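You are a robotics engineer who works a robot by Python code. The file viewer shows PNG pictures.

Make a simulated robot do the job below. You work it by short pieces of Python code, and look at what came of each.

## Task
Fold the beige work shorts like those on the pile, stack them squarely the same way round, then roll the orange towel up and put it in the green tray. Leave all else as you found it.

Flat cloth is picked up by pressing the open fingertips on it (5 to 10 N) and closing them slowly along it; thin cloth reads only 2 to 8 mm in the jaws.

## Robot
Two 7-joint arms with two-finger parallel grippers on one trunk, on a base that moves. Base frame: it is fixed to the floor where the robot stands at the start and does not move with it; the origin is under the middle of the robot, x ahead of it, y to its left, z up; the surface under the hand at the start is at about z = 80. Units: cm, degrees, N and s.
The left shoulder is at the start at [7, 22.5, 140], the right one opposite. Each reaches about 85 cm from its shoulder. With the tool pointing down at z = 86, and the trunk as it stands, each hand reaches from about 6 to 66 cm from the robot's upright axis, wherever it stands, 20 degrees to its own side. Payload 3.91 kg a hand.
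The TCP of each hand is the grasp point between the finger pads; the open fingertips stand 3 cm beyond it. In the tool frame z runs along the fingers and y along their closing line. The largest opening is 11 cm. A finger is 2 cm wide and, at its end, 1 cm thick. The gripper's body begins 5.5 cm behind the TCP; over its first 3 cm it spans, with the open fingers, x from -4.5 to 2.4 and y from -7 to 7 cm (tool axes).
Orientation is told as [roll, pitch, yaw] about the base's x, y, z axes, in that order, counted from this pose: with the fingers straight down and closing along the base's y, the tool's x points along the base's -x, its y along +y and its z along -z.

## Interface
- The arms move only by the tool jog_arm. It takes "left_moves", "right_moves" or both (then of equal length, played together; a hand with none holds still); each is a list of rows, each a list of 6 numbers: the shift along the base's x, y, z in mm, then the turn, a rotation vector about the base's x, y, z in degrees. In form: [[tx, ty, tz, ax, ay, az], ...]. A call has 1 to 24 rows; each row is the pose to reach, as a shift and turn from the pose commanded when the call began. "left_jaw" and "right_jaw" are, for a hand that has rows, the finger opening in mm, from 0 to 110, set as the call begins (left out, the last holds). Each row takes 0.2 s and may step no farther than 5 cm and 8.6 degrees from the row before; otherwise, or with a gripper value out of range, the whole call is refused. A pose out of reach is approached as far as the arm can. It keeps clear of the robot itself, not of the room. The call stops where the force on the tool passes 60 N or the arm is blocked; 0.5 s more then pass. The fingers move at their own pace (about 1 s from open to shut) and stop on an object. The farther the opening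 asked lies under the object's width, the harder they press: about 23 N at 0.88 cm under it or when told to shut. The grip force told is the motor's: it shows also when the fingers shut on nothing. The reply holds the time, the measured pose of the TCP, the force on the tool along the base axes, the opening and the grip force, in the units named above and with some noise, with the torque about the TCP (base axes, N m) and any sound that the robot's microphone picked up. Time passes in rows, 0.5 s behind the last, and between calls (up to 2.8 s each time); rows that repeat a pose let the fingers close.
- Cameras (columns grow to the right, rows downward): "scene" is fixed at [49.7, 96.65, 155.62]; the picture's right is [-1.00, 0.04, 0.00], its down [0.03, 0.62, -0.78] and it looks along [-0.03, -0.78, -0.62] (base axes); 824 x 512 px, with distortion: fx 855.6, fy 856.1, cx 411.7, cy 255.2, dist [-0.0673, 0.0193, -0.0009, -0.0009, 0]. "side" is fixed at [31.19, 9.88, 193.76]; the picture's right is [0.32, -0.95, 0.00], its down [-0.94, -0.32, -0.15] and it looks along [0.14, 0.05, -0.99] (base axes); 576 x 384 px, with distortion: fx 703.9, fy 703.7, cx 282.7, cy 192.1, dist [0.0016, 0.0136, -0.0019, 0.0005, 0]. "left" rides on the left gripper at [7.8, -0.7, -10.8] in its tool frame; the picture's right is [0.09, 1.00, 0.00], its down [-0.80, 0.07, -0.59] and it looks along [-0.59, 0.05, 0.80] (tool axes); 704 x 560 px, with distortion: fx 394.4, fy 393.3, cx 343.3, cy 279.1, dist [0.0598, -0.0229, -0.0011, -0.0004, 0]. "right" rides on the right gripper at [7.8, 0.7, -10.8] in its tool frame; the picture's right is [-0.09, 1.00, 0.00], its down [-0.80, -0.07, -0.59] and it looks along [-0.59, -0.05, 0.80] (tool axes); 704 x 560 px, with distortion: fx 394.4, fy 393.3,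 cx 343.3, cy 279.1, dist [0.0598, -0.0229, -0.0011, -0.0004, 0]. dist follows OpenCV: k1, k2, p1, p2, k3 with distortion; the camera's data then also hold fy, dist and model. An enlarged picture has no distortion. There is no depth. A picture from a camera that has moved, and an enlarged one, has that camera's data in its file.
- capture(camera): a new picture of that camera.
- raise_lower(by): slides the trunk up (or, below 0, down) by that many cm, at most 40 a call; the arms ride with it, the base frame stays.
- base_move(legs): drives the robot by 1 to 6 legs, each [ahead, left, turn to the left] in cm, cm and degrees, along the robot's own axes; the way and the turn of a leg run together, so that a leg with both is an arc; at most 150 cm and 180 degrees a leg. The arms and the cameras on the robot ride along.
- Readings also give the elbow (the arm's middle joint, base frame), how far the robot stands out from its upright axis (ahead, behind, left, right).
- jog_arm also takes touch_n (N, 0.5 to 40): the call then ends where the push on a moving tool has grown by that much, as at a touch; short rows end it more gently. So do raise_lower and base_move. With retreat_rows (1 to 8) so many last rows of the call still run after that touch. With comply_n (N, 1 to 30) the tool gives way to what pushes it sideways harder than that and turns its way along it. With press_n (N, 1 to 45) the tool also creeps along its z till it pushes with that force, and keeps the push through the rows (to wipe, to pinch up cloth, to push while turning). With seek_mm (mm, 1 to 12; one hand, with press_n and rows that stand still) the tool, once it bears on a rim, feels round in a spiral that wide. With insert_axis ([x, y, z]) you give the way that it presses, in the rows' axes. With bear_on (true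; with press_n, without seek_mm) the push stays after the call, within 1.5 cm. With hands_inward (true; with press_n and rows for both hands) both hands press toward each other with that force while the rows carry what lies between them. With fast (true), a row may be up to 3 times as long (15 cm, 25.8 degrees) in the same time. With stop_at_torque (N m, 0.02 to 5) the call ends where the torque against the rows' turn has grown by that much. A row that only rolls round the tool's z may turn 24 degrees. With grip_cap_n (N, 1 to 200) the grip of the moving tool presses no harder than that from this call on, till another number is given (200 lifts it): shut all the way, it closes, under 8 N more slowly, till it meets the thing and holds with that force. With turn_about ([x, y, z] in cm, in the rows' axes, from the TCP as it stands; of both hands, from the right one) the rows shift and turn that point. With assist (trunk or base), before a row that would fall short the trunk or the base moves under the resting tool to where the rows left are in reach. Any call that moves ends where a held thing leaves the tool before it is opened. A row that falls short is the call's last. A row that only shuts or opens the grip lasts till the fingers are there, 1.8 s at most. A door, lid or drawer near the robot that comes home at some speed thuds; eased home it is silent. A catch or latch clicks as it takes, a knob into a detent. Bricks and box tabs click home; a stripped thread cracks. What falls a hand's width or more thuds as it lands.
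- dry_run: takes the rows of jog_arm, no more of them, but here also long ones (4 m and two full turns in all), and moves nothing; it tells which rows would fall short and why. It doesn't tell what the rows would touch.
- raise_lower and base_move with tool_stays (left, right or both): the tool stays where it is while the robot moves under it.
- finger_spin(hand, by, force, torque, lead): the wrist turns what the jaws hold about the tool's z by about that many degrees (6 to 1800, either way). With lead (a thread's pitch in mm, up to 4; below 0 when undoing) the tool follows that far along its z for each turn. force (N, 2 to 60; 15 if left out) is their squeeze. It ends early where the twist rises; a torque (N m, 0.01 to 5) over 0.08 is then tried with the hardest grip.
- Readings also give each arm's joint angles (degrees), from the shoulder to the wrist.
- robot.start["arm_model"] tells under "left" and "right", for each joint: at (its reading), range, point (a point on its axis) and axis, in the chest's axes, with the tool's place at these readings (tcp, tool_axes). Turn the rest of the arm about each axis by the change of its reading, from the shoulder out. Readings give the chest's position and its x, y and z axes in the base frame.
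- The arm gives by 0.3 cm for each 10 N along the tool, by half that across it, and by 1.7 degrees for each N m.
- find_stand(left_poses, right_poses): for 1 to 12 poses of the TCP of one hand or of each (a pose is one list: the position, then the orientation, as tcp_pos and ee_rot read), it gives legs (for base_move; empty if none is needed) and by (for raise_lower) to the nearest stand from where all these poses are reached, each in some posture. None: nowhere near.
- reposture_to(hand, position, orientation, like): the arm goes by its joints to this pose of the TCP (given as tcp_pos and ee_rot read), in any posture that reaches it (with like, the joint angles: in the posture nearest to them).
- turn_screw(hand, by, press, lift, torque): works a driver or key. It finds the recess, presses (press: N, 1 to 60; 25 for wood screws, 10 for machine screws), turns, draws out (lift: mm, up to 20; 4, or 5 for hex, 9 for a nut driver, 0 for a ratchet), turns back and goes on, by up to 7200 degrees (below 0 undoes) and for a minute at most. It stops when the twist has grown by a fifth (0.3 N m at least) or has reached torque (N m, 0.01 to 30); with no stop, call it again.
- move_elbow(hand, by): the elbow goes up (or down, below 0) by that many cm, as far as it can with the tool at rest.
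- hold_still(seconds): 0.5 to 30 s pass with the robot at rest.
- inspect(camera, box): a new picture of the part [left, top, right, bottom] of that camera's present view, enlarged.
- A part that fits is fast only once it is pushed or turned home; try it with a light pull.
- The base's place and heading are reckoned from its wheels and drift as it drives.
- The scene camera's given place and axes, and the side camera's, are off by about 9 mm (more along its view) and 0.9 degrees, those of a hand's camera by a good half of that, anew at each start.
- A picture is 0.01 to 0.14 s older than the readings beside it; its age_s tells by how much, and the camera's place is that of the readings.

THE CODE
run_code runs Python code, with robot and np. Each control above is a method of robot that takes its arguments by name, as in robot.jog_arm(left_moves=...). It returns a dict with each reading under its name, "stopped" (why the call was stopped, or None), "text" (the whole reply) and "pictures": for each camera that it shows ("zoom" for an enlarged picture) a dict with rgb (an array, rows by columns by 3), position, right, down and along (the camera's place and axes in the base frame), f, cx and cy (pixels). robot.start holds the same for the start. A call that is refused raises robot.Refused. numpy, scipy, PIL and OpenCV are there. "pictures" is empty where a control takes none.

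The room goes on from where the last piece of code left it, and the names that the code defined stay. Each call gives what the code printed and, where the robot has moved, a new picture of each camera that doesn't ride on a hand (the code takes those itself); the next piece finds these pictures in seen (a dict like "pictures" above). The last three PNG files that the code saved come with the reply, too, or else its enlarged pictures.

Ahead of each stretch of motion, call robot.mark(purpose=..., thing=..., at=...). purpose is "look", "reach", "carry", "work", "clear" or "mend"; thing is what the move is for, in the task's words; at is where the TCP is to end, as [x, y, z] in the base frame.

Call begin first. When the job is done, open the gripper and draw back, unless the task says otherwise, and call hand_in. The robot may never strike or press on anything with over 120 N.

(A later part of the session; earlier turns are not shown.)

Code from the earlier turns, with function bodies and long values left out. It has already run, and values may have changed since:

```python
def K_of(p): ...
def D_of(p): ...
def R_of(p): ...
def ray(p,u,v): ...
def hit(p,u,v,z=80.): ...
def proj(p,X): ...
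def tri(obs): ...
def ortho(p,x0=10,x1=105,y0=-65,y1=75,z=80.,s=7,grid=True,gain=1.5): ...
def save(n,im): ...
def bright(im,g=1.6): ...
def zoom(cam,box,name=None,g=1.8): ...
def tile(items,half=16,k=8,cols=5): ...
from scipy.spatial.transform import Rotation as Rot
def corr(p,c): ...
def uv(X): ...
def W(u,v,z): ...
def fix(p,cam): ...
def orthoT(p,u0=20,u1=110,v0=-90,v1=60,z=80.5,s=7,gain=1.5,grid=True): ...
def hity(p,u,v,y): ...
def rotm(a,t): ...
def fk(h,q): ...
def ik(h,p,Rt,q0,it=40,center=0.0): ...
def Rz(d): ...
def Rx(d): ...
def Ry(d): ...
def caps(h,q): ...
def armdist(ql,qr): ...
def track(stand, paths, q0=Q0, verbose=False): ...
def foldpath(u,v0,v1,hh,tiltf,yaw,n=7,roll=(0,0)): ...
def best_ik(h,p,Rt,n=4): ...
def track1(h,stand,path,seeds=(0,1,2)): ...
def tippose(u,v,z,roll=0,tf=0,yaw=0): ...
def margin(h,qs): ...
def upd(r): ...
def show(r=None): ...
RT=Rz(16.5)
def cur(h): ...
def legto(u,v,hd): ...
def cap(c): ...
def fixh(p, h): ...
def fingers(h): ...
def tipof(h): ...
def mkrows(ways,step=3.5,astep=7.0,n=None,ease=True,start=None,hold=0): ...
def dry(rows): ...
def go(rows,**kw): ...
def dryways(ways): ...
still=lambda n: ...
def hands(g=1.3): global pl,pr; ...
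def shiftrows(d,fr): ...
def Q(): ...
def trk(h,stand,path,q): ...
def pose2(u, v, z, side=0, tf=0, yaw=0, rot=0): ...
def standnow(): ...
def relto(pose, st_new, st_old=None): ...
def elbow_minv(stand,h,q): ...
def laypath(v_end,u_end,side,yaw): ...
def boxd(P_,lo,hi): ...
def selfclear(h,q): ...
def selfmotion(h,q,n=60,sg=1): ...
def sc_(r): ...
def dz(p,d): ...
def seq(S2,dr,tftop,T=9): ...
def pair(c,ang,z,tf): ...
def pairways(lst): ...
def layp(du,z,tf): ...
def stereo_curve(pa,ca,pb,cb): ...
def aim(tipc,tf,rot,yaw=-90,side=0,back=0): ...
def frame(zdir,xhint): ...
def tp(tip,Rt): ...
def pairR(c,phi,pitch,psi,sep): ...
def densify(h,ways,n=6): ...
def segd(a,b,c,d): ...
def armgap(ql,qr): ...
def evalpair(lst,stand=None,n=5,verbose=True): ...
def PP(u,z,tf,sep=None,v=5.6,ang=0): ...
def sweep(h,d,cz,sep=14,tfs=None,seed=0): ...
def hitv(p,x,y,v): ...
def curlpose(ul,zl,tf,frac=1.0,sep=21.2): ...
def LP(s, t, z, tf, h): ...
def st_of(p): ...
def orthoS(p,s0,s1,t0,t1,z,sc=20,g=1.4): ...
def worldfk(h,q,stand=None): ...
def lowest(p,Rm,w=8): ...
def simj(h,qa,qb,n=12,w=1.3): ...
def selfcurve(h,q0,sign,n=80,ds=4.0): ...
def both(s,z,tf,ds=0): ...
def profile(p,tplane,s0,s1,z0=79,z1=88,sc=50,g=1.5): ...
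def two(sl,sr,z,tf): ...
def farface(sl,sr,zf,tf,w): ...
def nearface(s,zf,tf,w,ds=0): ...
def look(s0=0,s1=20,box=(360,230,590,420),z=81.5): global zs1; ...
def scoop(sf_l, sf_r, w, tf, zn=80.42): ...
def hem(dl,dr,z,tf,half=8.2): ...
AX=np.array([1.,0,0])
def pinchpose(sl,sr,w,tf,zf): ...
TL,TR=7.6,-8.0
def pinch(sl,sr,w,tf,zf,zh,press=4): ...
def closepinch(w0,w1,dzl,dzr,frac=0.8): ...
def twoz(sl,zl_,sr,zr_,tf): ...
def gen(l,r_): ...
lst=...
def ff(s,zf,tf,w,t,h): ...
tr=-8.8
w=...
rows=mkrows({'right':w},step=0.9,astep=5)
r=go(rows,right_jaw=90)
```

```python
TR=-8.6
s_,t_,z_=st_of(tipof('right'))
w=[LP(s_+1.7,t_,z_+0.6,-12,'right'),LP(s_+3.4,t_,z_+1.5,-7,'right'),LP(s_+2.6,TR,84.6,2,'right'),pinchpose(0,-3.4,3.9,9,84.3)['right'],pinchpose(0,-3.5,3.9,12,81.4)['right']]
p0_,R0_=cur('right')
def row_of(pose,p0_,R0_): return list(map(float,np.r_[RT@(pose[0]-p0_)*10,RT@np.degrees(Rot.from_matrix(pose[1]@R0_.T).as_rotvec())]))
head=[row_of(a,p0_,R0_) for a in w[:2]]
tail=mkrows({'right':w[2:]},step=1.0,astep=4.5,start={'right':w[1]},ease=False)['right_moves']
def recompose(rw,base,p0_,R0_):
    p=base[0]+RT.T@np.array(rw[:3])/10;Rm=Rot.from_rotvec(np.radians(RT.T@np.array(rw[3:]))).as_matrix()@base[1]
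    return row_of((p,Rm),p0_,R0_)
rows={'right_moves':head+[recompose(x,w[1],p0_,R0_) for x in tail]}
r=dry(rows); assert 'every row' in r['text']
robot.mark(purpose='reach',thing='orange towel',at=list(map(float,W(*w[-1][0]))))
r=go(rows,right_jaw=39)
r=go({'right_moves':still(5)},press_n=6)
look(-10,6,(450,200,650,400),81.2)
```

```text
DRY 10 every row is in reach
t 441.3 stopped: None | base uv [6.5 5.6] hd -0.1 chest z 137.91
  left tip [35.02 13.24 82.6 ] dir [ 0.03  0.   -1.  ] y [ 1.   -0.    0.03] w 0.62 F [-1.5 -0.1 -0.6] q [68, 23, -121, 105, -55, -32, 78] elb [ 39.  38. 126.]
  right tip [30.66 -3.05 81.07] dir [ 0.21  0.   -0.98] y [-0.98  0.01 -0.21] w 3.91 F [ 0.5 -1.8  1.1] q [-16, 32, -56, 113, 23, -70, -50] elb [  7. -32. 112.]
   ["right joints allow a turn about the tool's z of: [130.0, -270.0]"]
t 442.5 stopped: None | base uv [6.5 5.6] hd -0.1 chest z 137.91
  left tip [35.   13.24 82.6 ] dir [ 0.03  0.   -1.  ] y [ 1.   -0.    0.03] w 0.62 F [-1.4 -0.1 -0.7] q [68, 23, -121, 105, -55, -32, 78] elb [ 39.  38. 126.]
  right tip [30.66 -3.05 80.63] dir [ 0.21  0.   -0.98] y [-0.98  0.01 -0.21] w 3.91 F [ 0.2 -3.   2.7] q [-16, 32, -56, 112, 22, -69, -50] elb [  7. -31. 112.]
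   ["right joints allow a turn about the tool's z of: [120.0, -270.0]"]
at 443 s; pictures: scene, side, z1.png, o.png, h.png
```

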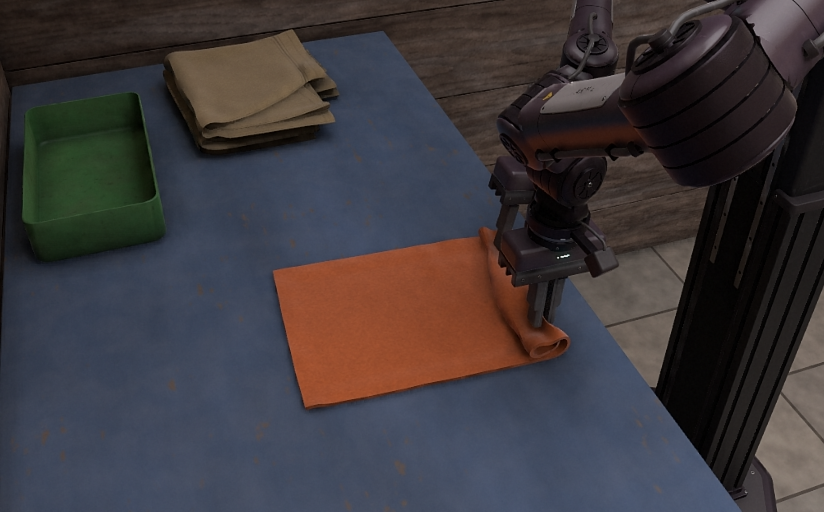

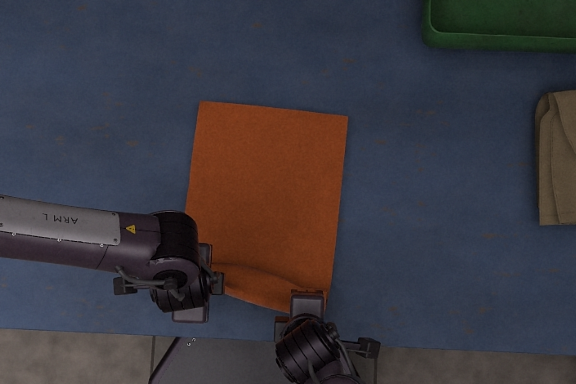

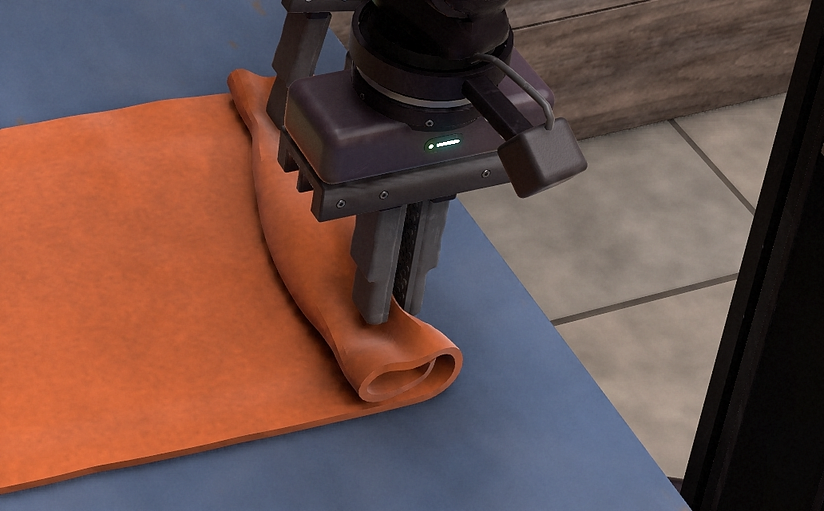

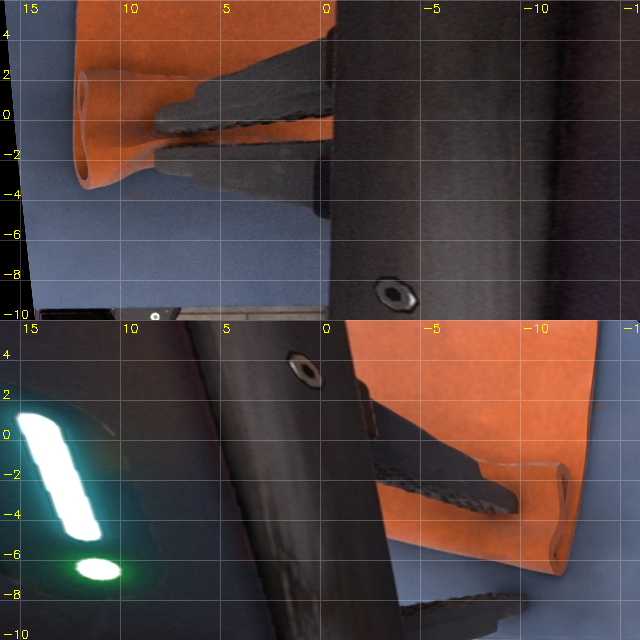

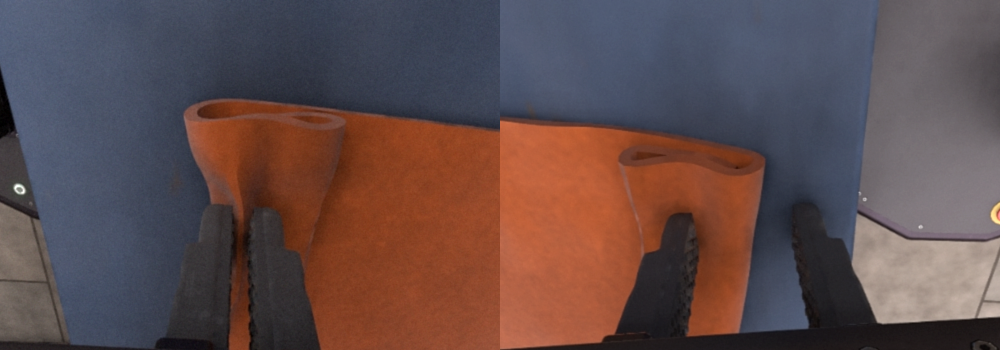

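```python
n=(3.9-0.9)/1.4/0.2;fr=np.clip((np.arange(1,int(n)+4)-1)/n,0,1)
robot.mark(purpose='work',thing='orange towel',at=list(map(float,W(*both(2.5,82.5,-30)['right'][0]))))
r=go({'right_moves':shiftrows(AX*1.3+[0,0,0.2],fr)},right_jaw=0,grip_cap_n=7.5)
sl,sr=st_of(tipof('left'))[0],st_of(tipof('right'))[0];print(sl,sr)
lst=[gen((sl,82.9,-2),(sr+0.1,82.3,4)),gen((sl+0.2,83.6,-12),(sr+0.6,83.4,-10)),gen((sl+1.0,84.0,-24),(sr+1.6,83.9,-24))]
rows=mkrows(pairways(lst),step=0.9,astep=5.5)
r=dry(rows); assert 'every row' in r['text']
r=go(rows,grip_cap_n=15)
look(-10,6,(450,200,650,400),81.2)
```

```text
t 448.5 stopped: None | base uv [6.5 5.6] hd -0.1 chest z 137.91
  left tip [34.99 13.25 82.61] dir [ 0.03  0.   -1.  ] y [ 1.   -0.    0.03] w 0.62 F [-1.4 -0.2 -0.6] q [68, 23, -121, 105, -55, -32, 78] elb [ 39.  38. 126.]
  right tip [32.04 -2.99 80.89] dir [ 0.21  0.   -0.98] y [-0.98  0.01 -0.21] w 0.92 F [-0.7 -0.1  2.3] q [-16, 30, -54, 111, 20, -70, -50] elb [  7. -31. 112.]
   ["right joints allow a turn about the tool's z of: [120.0, -270.0]"]
-1.0063566379001543 -3.9603255701044375
DRY 9 every row is in reach
t 450.7 stopped: None | base uv [6.5 5.6] hd -0.1 chest z 137.95
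  left tip [35.97 13.19 83.98] dir [-0.41 -0.   -0.91] y [ 0.91 -0.   -0.41] w 0.6 F [-1.1  0.5 -0.2] q [69, 19, -115, 86, -66, 5, 68] elb [ 40.  36. 127.]
  right tip [33.68 -3.01 83.79] dir [-0.41 -0.01 -0.91] y [-0.91 -0.    0.41] w 0.74 F [-0.9  0.4 -1.4] q [-12, -4, -19, 97, 0, -109, -71] elb [  8. -14. 108.]
   ["left joints allow a turn about the tool's z of: [250.0, -110.0]", "right joints allow a turn about the tool's z of: [30.0, -50.0]"]
at 451 s; pictures: scene, side, z1.png, o.png, h.png
```

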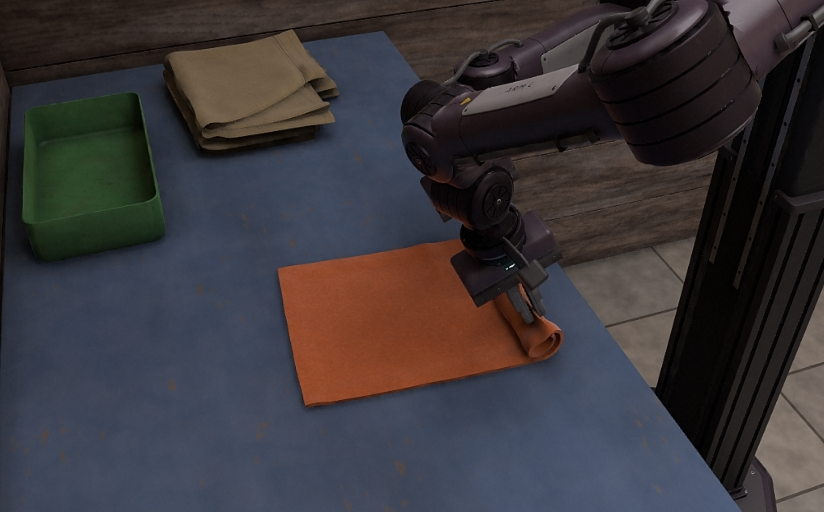

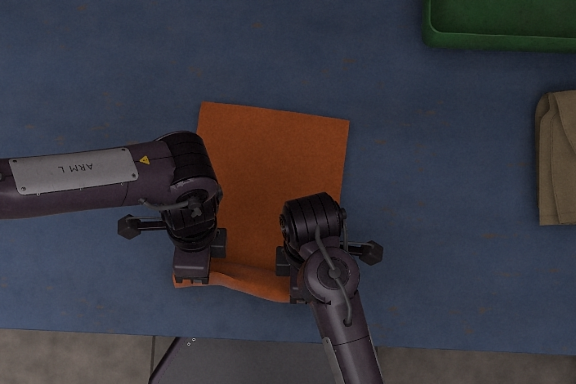

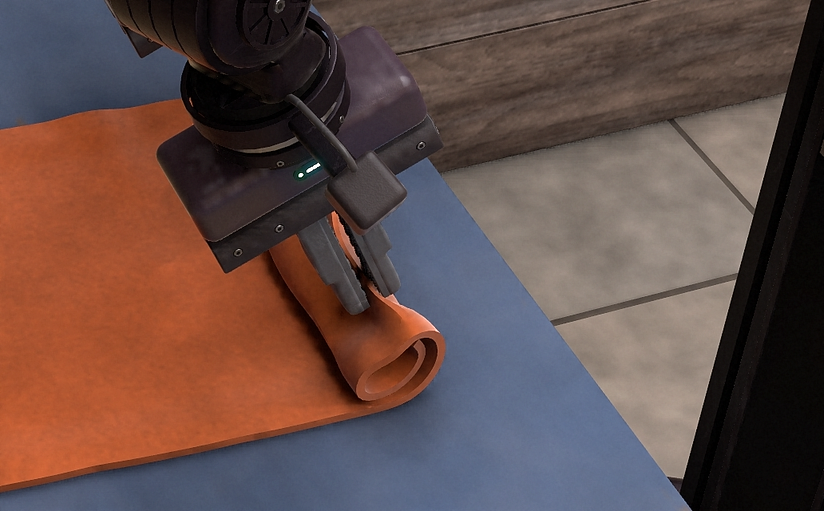

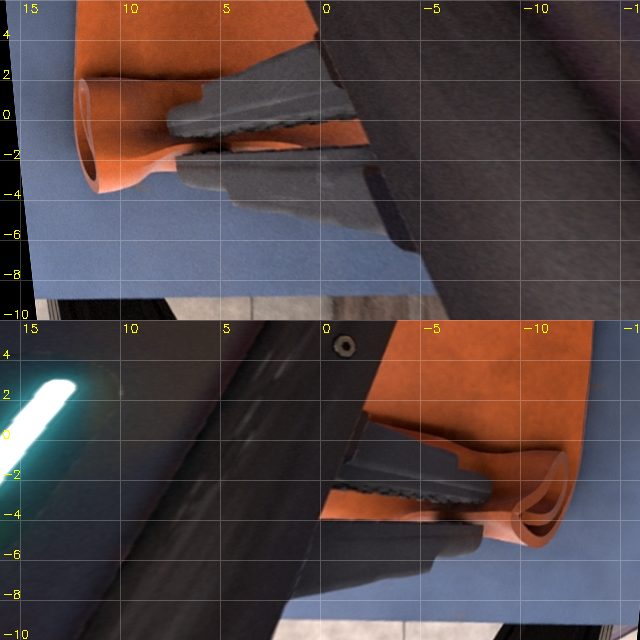

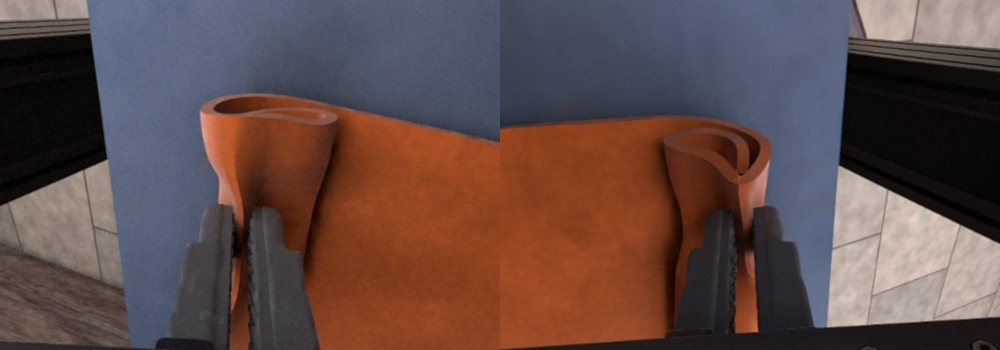

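```python
print(tipof('left'),tipof('right'))
look(-8,12)
```

```text
[35.96772396 13.18649309 83.9793678 ] [33.67932903 -3.00586428 83.79365632]
at 451 s; pictures: z1.png, o.png, h.png
```

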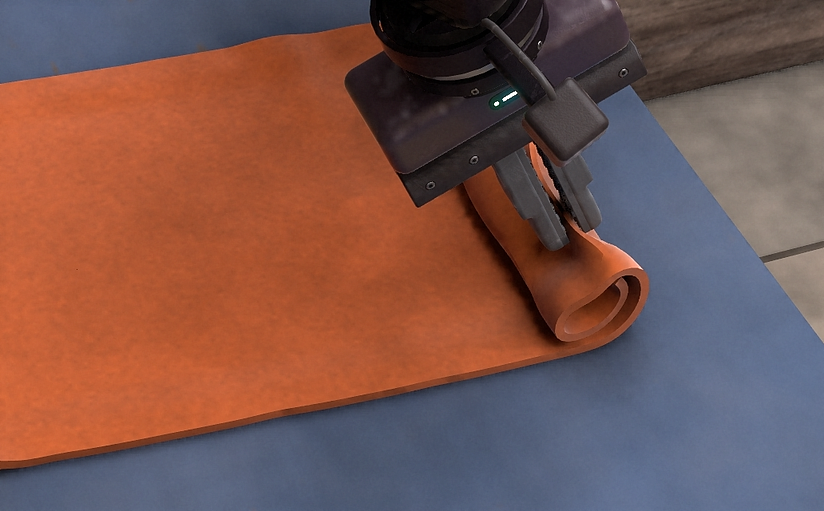

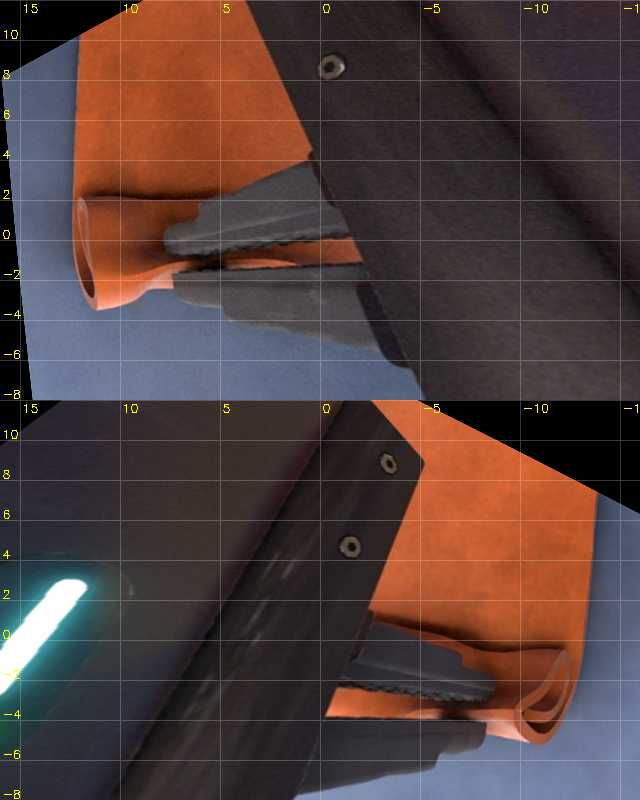

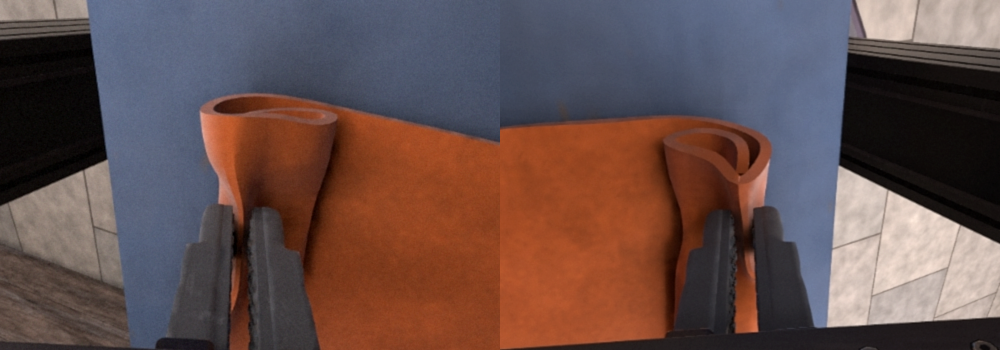

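```python
lst=[gen((1.2,84.6,-27),(-1.0,84.4,-27)),gen((2.6,84.7,-30),(0.5,84.6,-30)),gen((4.0,84.1,-32),(1.9,84.0,-32))]
rows=mkrows(pairways(lst),step=0.6,astep=3)
r=dry(rows)
if 'every row' in r['text']:
    robot.mark(purpose='work',thing='orange towel',at=list(map(float,W(*lst[-1]['left'][0]))))
    r=go(rows)
    look(-8,12)
```

```text
DRY 10 every row is in reach
t 453.3 stopped: None | base uv [6.5 5.6] hd -0.1 chest z 137.95
  left tip [40.02 13.19 84.1 ] dir [-0.53  0.   -0.85] y [ 0.85 -0.   -0.53] w 0.6 F [-0.7  0.6 -0.9] q [70, 10, -117, 65, -72, 20, 56] elb [ 41.  31. 127.]
  right tip [37.89 -3.11 83.89] dir [-0.53  0.   -0.85] y [-0.85 -0.    0.53] w 0.71 F [ 0.4  3.1 -1. ] q [0, -8, -13, 82, 0, -115, -75] elb [ 15. -12. 108.]
   ["left joints allow a turn about the tool's z of: [250.0, -120.0]", "right joints allow a turn about the tool's z of: [30.0, 0.0]"]
at 453 s; pictures: scene, side, z1.png, o.png, h.png
```

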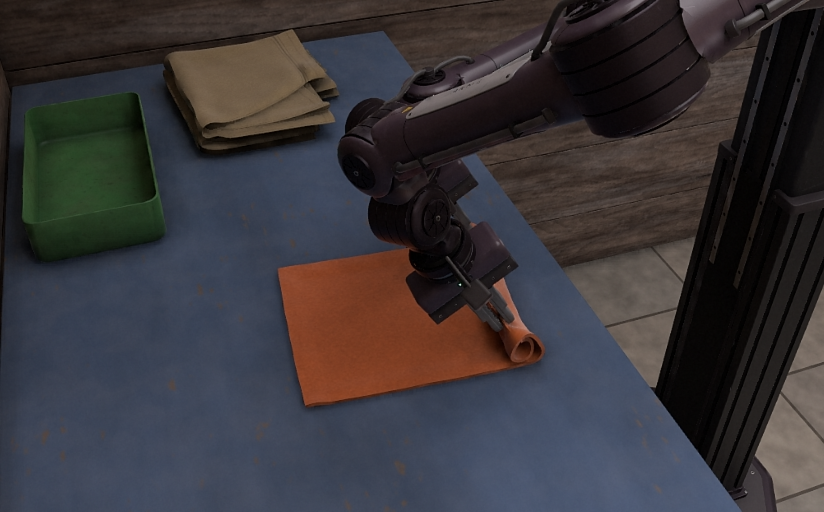

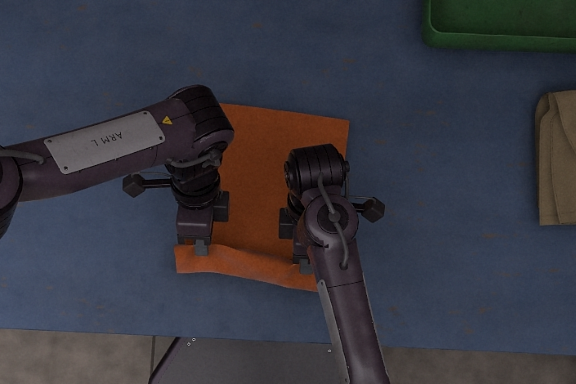

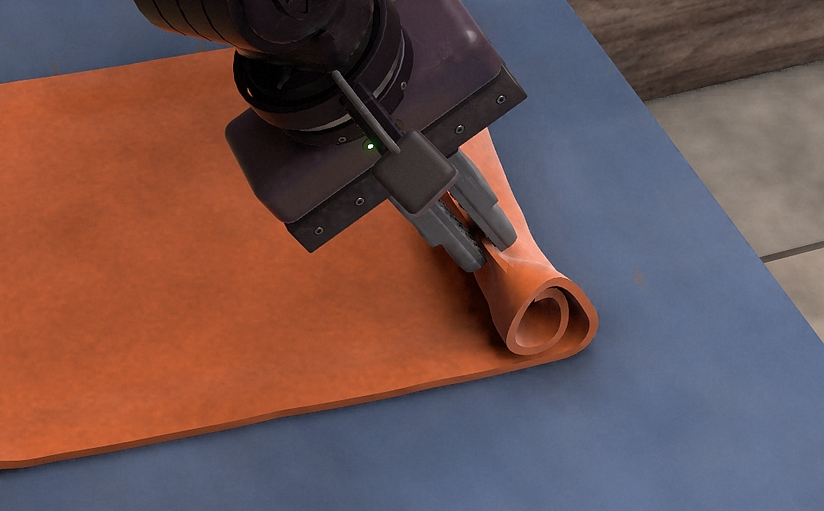

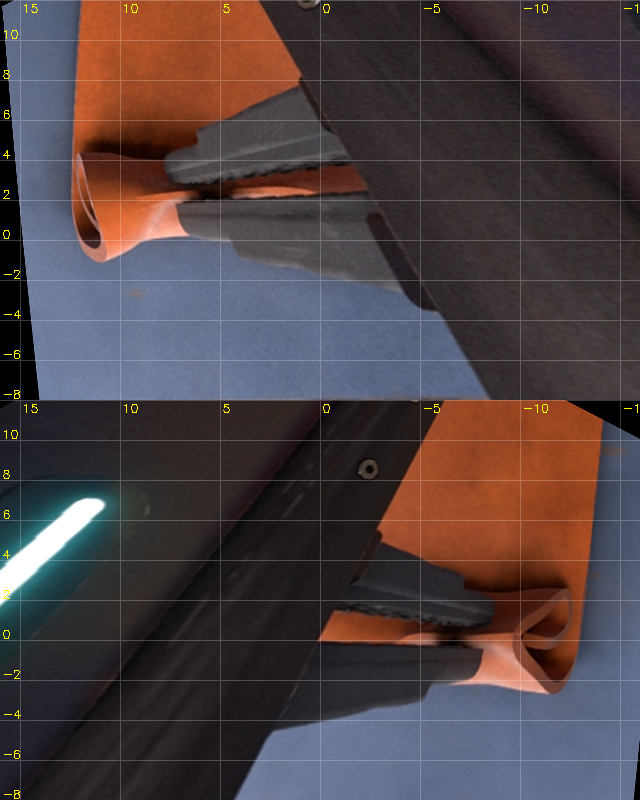

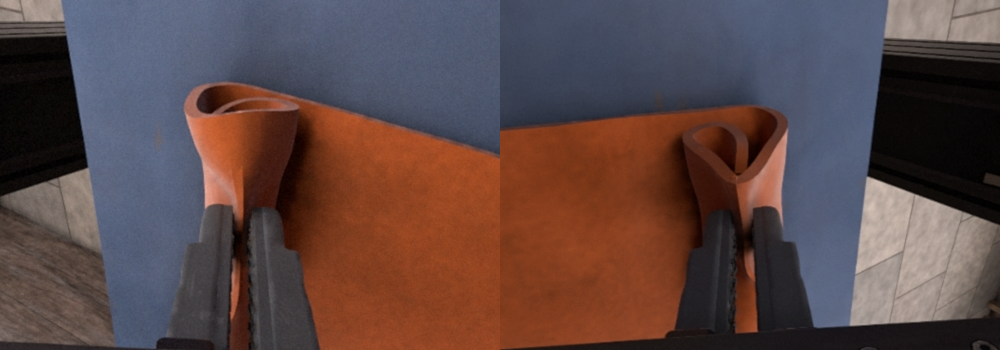

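```python
lst=[gen((5.0,83.5,-32),(3.0,83.4,-32)),gen((5.8,82.7,-32),(3.9,82.7,-31))]
rows=mkrows(pairways(lst),step=0.5,astep=3)
r=dry(rows)
if 'every row' in r['text']:
    robot.mark(purpose='work',thing='orange towel',at=list(map(float,W(*lst[-1]['left'][0]))))
    r=go(rows)
    look(-6,14)
```

```text
DRY 7 every row is in reach
t 455.9 stopped: None | base uv [6.5 5.6] hd -0.1 chest z 137.95
  left tip [41.78 13.18 82.75] dir [-0.53  0.   -0.85] y [ 0.85 -0.   -0.53] w 0.6 F [-1.5 -0.2 -2.2] q [68, 6, -119, 56, -72, 23, 52] elb [ 41.  29. 126.]
  right tip [39.86 -2.94 82.69] dir [-0.52 -0.   -0.86] y [-0.86  0.    0.52] w 0.71 F [-1.6  1.  -1. ] q [3, -9, -13, 77, 0, -112, -74] elb [ 17. -12. 108.]
   ["left joints allow a turn about the tool's z of: [240.0, -130.0]", "right joints allow a turn about the tool's z of: [40.0, 0.0]"]
at 456 s; pictures: scene, side, z1.png, o.png, h.png
```

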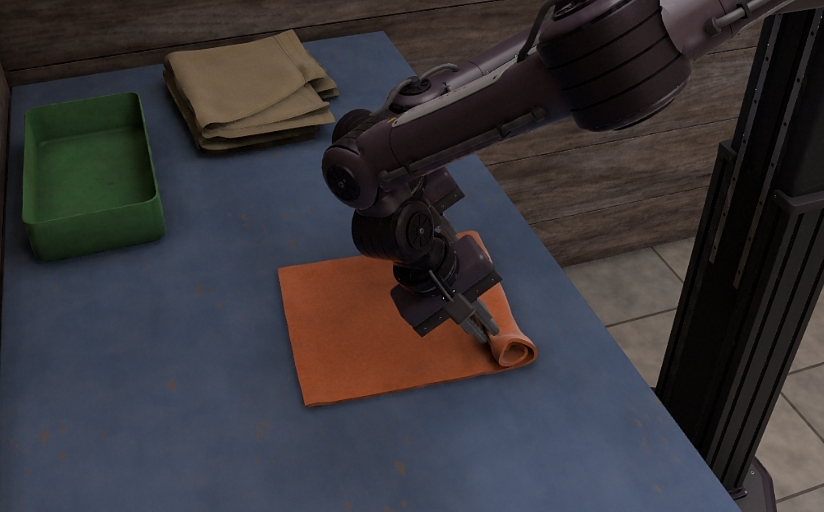

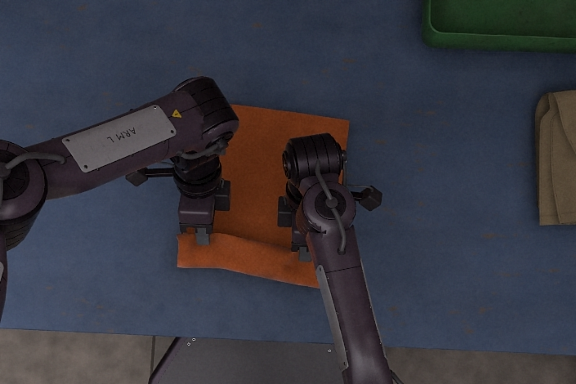

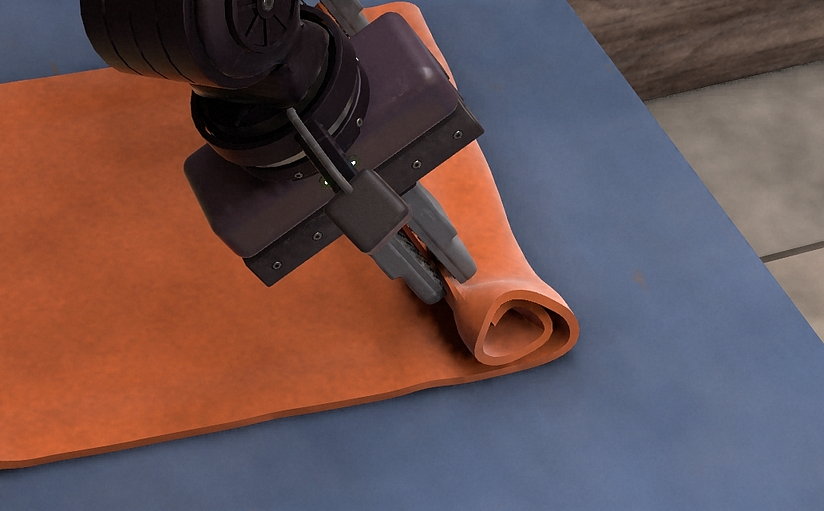

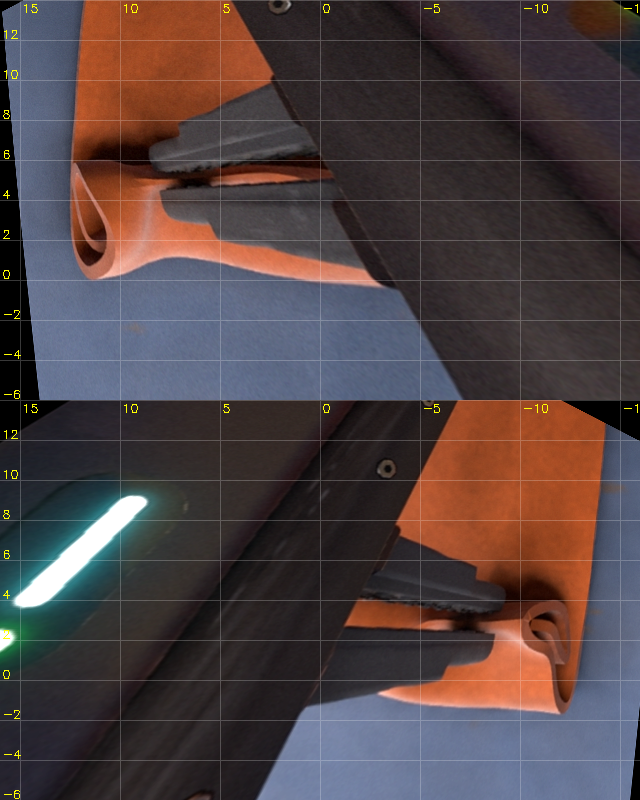

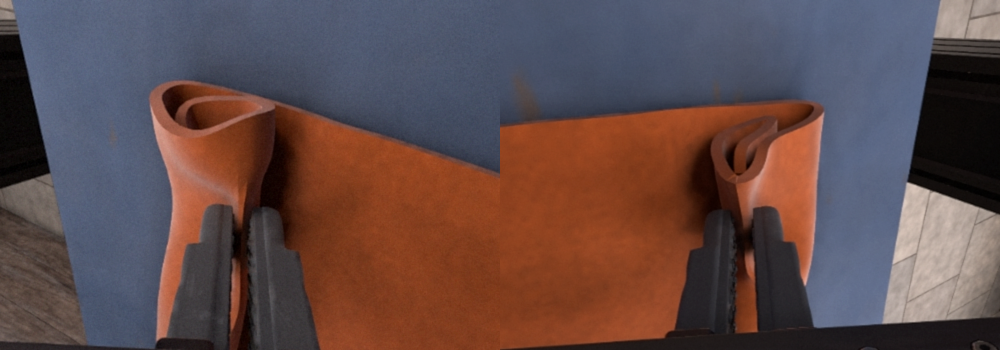

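```python
z=zoom('right',[250,60,490,240],'zr.png',1.3)
z=zoom('left',[200,50,440,230],'zl.png',1.3)
z=zoom('side',[160,200,360,320],'zs.png',1.5)
```

```text
at 456 s; pictures: zr.png, zl.png, zs.png
```

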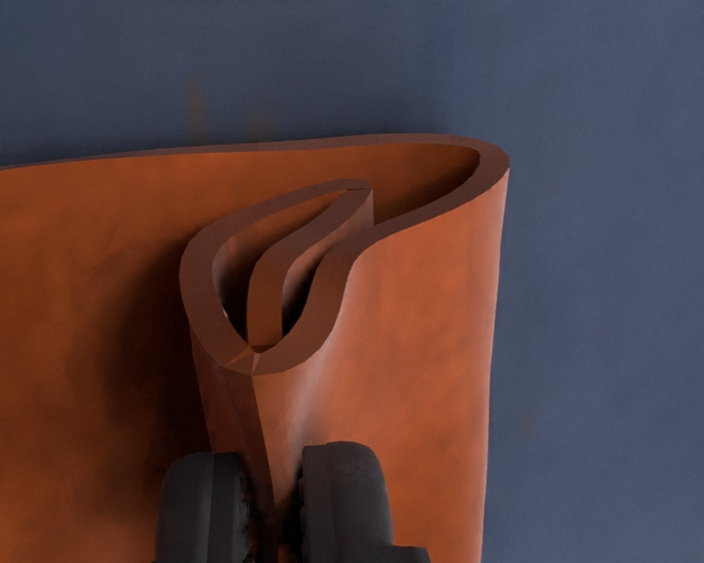

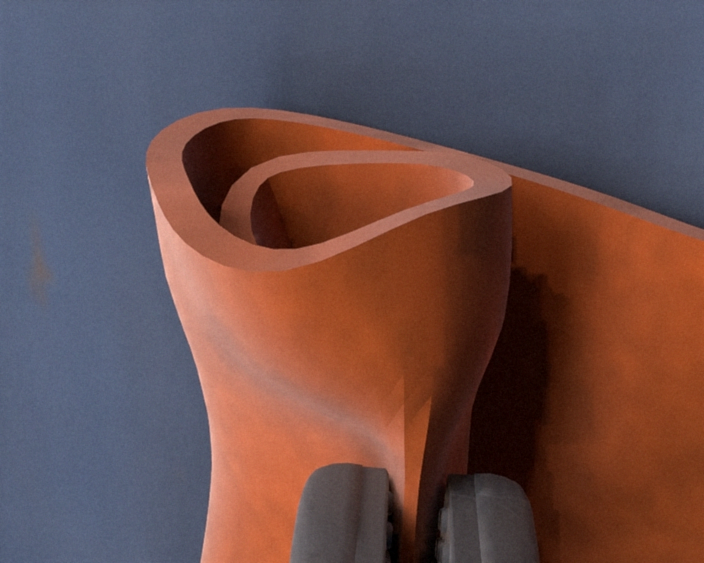

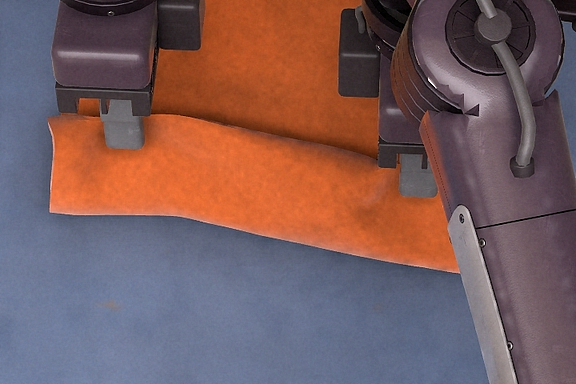

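```python
lst=[gen((5.0,82.5,-32),(2.6,82.3,-32))]
rows=mkrows(pairways(lst),step=0.4,astep=3)
r=dry(rows)
if 'every row' in r['text']:
    robot.mark(purpose='work',thing='orange towel',at=list(map(float,W(*lst[-1]['left'][0]))))
    r=go(rows)
    look(-6,14)
    z=zoom('right',[250,60,490,240],'zr.png',1.3)
```

```text
DRY 5 every row is in reach
t 457.4 stopped: None | base uv [6.5 5.6] hd -0.1 chest z 137.95
  left tip [41.07 13.21 82.47] dir [-0.53 -0.   -0.85] y [ 0.85  0.   -0.53] w 0.6 F [-0.2 -0.5 -0.2] q [68, 7, -118, 58, -71, 22, 53] elb [ 41.  30. 126.]
  right tip [38.64 -3.   82.33] dir [-0.52  0.   -0.85] y [-0.85  0.    0.52] w 0.71 F [ 2.1  0.6 -0.4] q [1, -8, -13, 79, 0, -112, -74] elb [ 16. -12. 108.]
   ["left joints allow a turn about the tool's z of: [240.0, -130.0]", "right joints allow a turn about the tool's z of: [40.0, 0.0]"]
at 457 s; pictures: scene, side, o.png, h.png, zr.png
```

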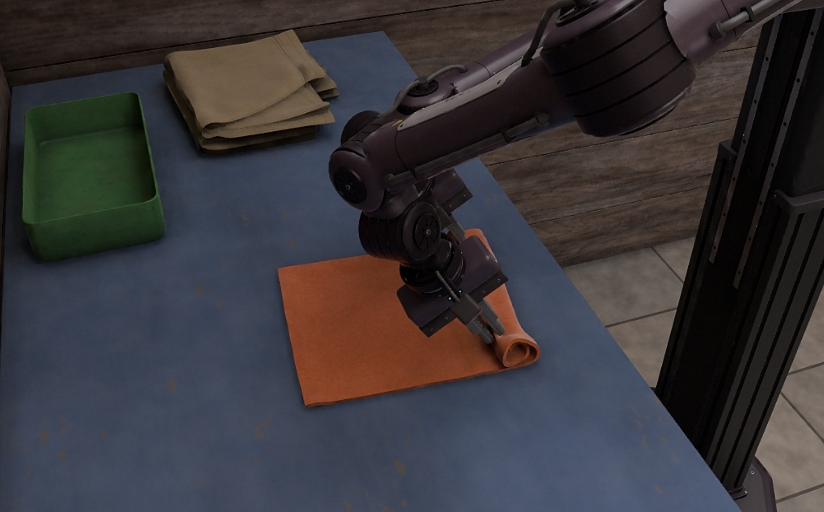

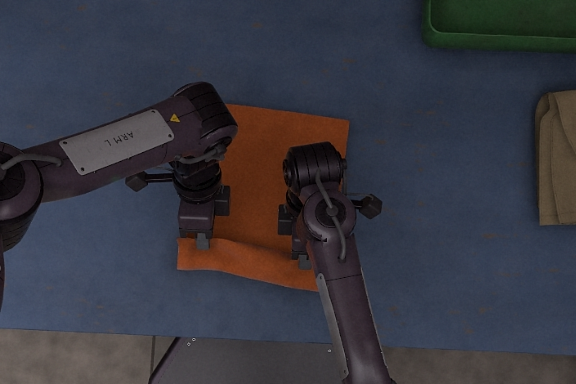

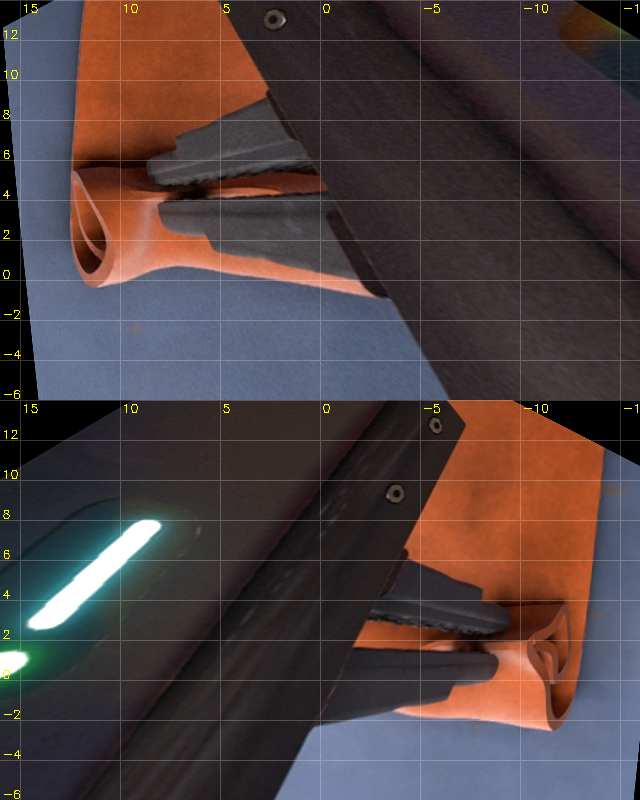

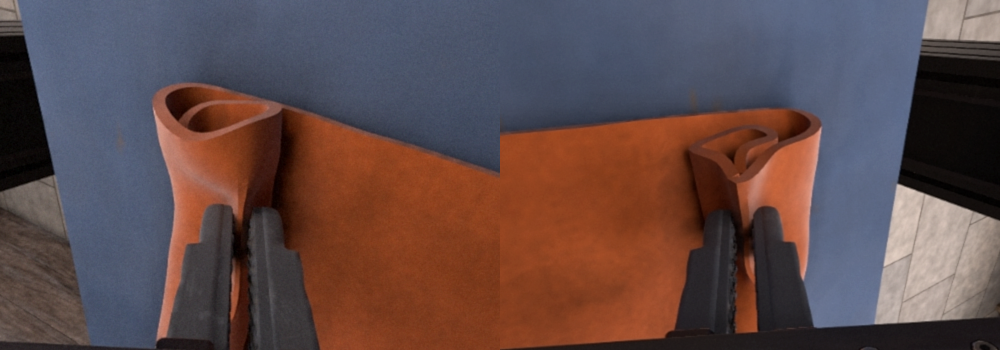

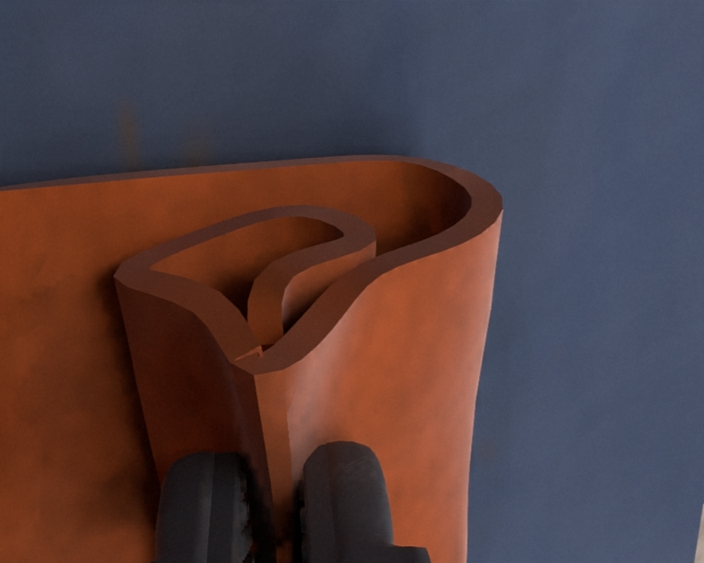

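```python
lst=[gen((5.6,82.5,-32),(3.6,82.4,-31))]
rows=mkrows(pairways(lst),step=0.5,astep=3)
robot.mark(purpose='work',thing='orange towel',at=list(map(float,W(*lst[-1]['left'][0]))))
r=go(rows)
lst=[gen((6.0,82.7,-31),(4.0,82.6,-30)),gen((6.6,83.4,-29),(4.6,83.3,-28)),gen((6.6,85.2,-24),(4.6,85.1,-24)),gen((4.5,87.2,-12),(2.5,87.2,-12)),gen((1.5,87.5,3),(-0.3,87.5,3))]
rows=mkrows(pairways(lst[:3]),step=0.55,astep=3)
rows2=mkrows(pairways(lst),step=0.9,astep=5)
r=dry(rows2)
if 'every row' in r['text']:
    robot.mark(purpose='clear',thing='orange towel',at=list(map(float,W(*lst[-1]['left'][0]))))
    # slow start so that the jaws are open before the lift
    a={k:v for k,v in rows2.items()}
    for k in a: a[k]=[list(np.array(a[k][0])*0.3),list(np.array(a[k][0])*0.65)]+a[k]
    a={k:[list(map(float,x)) for x in v] for k,v in a.items()}
    r=go(a,left_jaw=36,right_jaw=36,grip_cap_n=200)
    look(-6,14)
```

```text
t 458.5 stopped: None | base uv [6.5 5.6] hd -0.1 chest z 137.95
  left tip [41.55 13.24 82.45] dir [-0.53  0.   -0.85] y [ 0.85 -0.   -0.53] w 0.6 F [-1.3 -0.2 -1.2] q [68, 6, -119, 56, -72, 23, 52] elb [ 41.  29. 126.]
  right tip [39.58 -2.99 82.34] dir [-0.52  0.   -0.85] y [-0.85  0.    0.52] w 0.71 F [-0.4  1.7 -0.3] q [3, -9, -13, 77, 0, -112, -75] elb [ 17. -12. 108.]
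   ["left joints allow a turn about the tool's z of: [240.0, -130.0]", "right joints allow a turn about the tool's z of: [40.0, 0.0]"]
DRY 14 every row is in reach
t 462.2 stopped: None | base uv [6.5 5.6] hd -0.1 chest z 137.9
  left tip [37.41 13.16 87.58] dir [ 0.05 -0.   -1.  ] y [1.   0.01 0.05] w 3.59 F [ 0.2  0.4 -0.3] q [75, 25, -119, 111, -60, -28, 84] elb [ 40.  39. 130.]
  right tip [35.68 -2.97 87.55] dir [ 0.06  0.01 -1.  ] y [-1.    0.   -0.06] w 3.61 F [ 1.9 -0.5  0.3] q [-20, 16, -33, 118, 1, -90, -55] elb [  5. -24. 110.]
   ["left joints allow a turn about the tool's z of: [270.0, -100.0]", "right joints allow a turn about the tool's z of: [280.0, -170.0]"]
at 462 s; pictures: scene, side, z1.png, o.png, h.png
```

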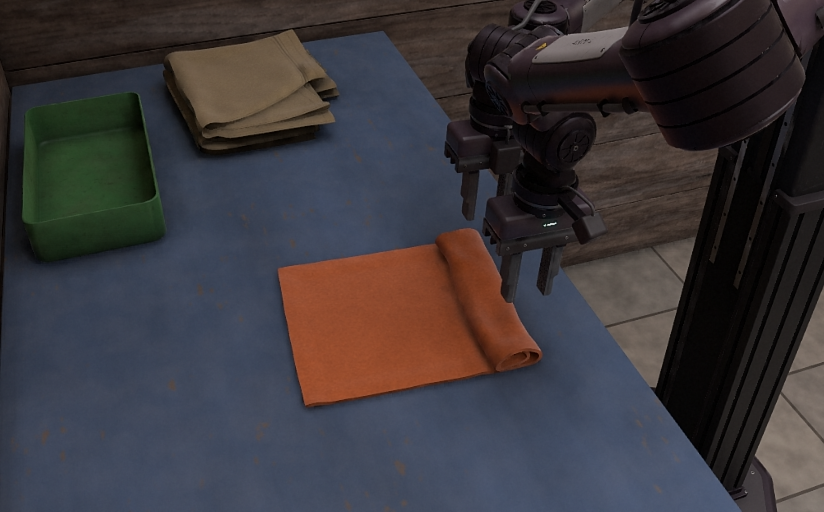

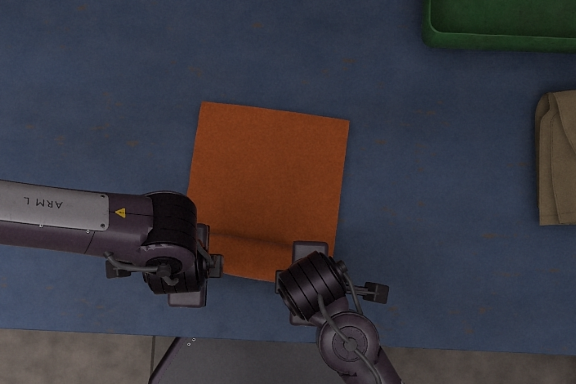

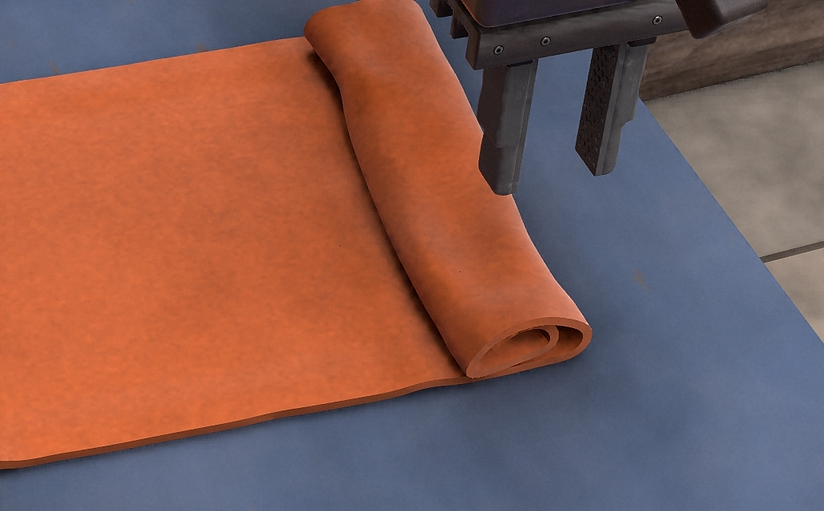

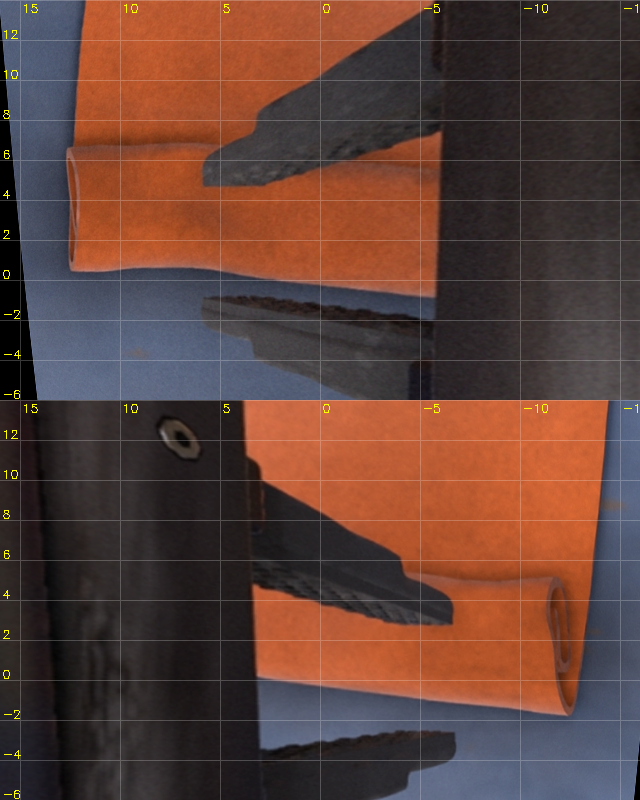

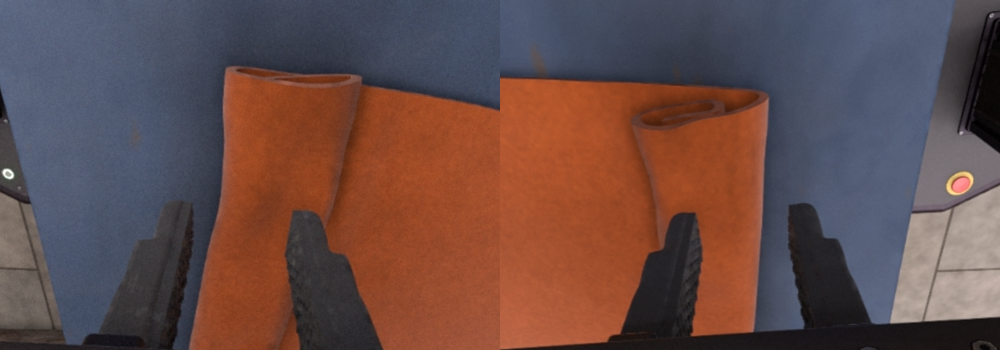

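```python
def FF(sl,sr,zf,tf,w): return {'left':ff(sl,zf,tf,w,TL,'left'),'right':ff(sr,zf,tf,w,TR,'right')}
lst=[FF(7.8,5.9,85.0,-8,9),FF(7.9,6.0,82.2,-14,9),FF(7.3,5.4,80.9,-15,9),FF(6.0,4.0,80.85,-15,9),FF(4.3,2.2,80.85,-15,9)]
ra=mkrows(pairways(lst[:3]),step=1.2,astep=5)
r=dry(mkrows(pairways(lst),step=1.0,astep=5))
if 'every row' in r['text']:
    robot.mark(purpose='reach',thing='orange towel',at=list(map(float,W(*lst[2]['left'][0]))))
    r=go(ra,left_jaw=90,right_jaw=90)
    robot.mark(purpose='work',thing='orange towel',at=list(map(float,W(*lst[-1]['left'][0]))))
    r=go(mkrows(pairways(lst[3:]),step=0.5,astep=5))
    look(-6,14)
```

```text
DRY 12 every row is in reach
t 464.3 stopped: None | base uv [6.5 5.6] hd -0.1 chest z 137.9
  left tip [39.   13.25 82.03] dir [-0.26 -0.   -0.97] y [ 0.97 -0.01 -0.26] w 9.04 F [-1.4  0.2 -0.5] q [69, 19, -117, 86, -61, -4, 68] elb [ 40.  36. 127.]
  right tip [37.04 -3.02 82.05] dir [-0.25 -0.   -0.97] y [-0.97 -0.    0.25] w 8.99 F [0.6 1.6 0.4] q [-12, -1, -20, 96, -3, -99, -68] elb [  9. -16. 108.]
   ["left joints allow a turn about the tool's z of: [250.0, -120.0]", "right joints allow a turn about the tool's z of: [50.0, -110.0]"]
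t 466.1 stopped: None | base uv [6.5 5.6] hd -0.1 chest z 138.0
  left tip [35.96 13.2  82.06] dir [-0.26 -0.   -0.97] y [ 0.97  0.   -0.26] w 9.04 F [ 0.1  0.5 -1. ] q [69, 20, -118, 91, -59, -7, 71] elb [ 40.  37. 127.]
  right tip [33.89 -2.98 82.09] dir [-0.26  0.   -0.97] y [-0.97 -0.01  0.26] w 8.99 F [ 2.   0.7 -1.6] q [-17, 0, -22, 100, -2, -99, -66] elb [  6. -16. 109.]
   ["left joints allow a turn about the tool's z of: [260.0, -110.0]", "right joints allow a turn about the tool's z of: [40.0, -120.0]"]
at 466 s; pictures: scene, side, z1.png, o.png, h.png
```

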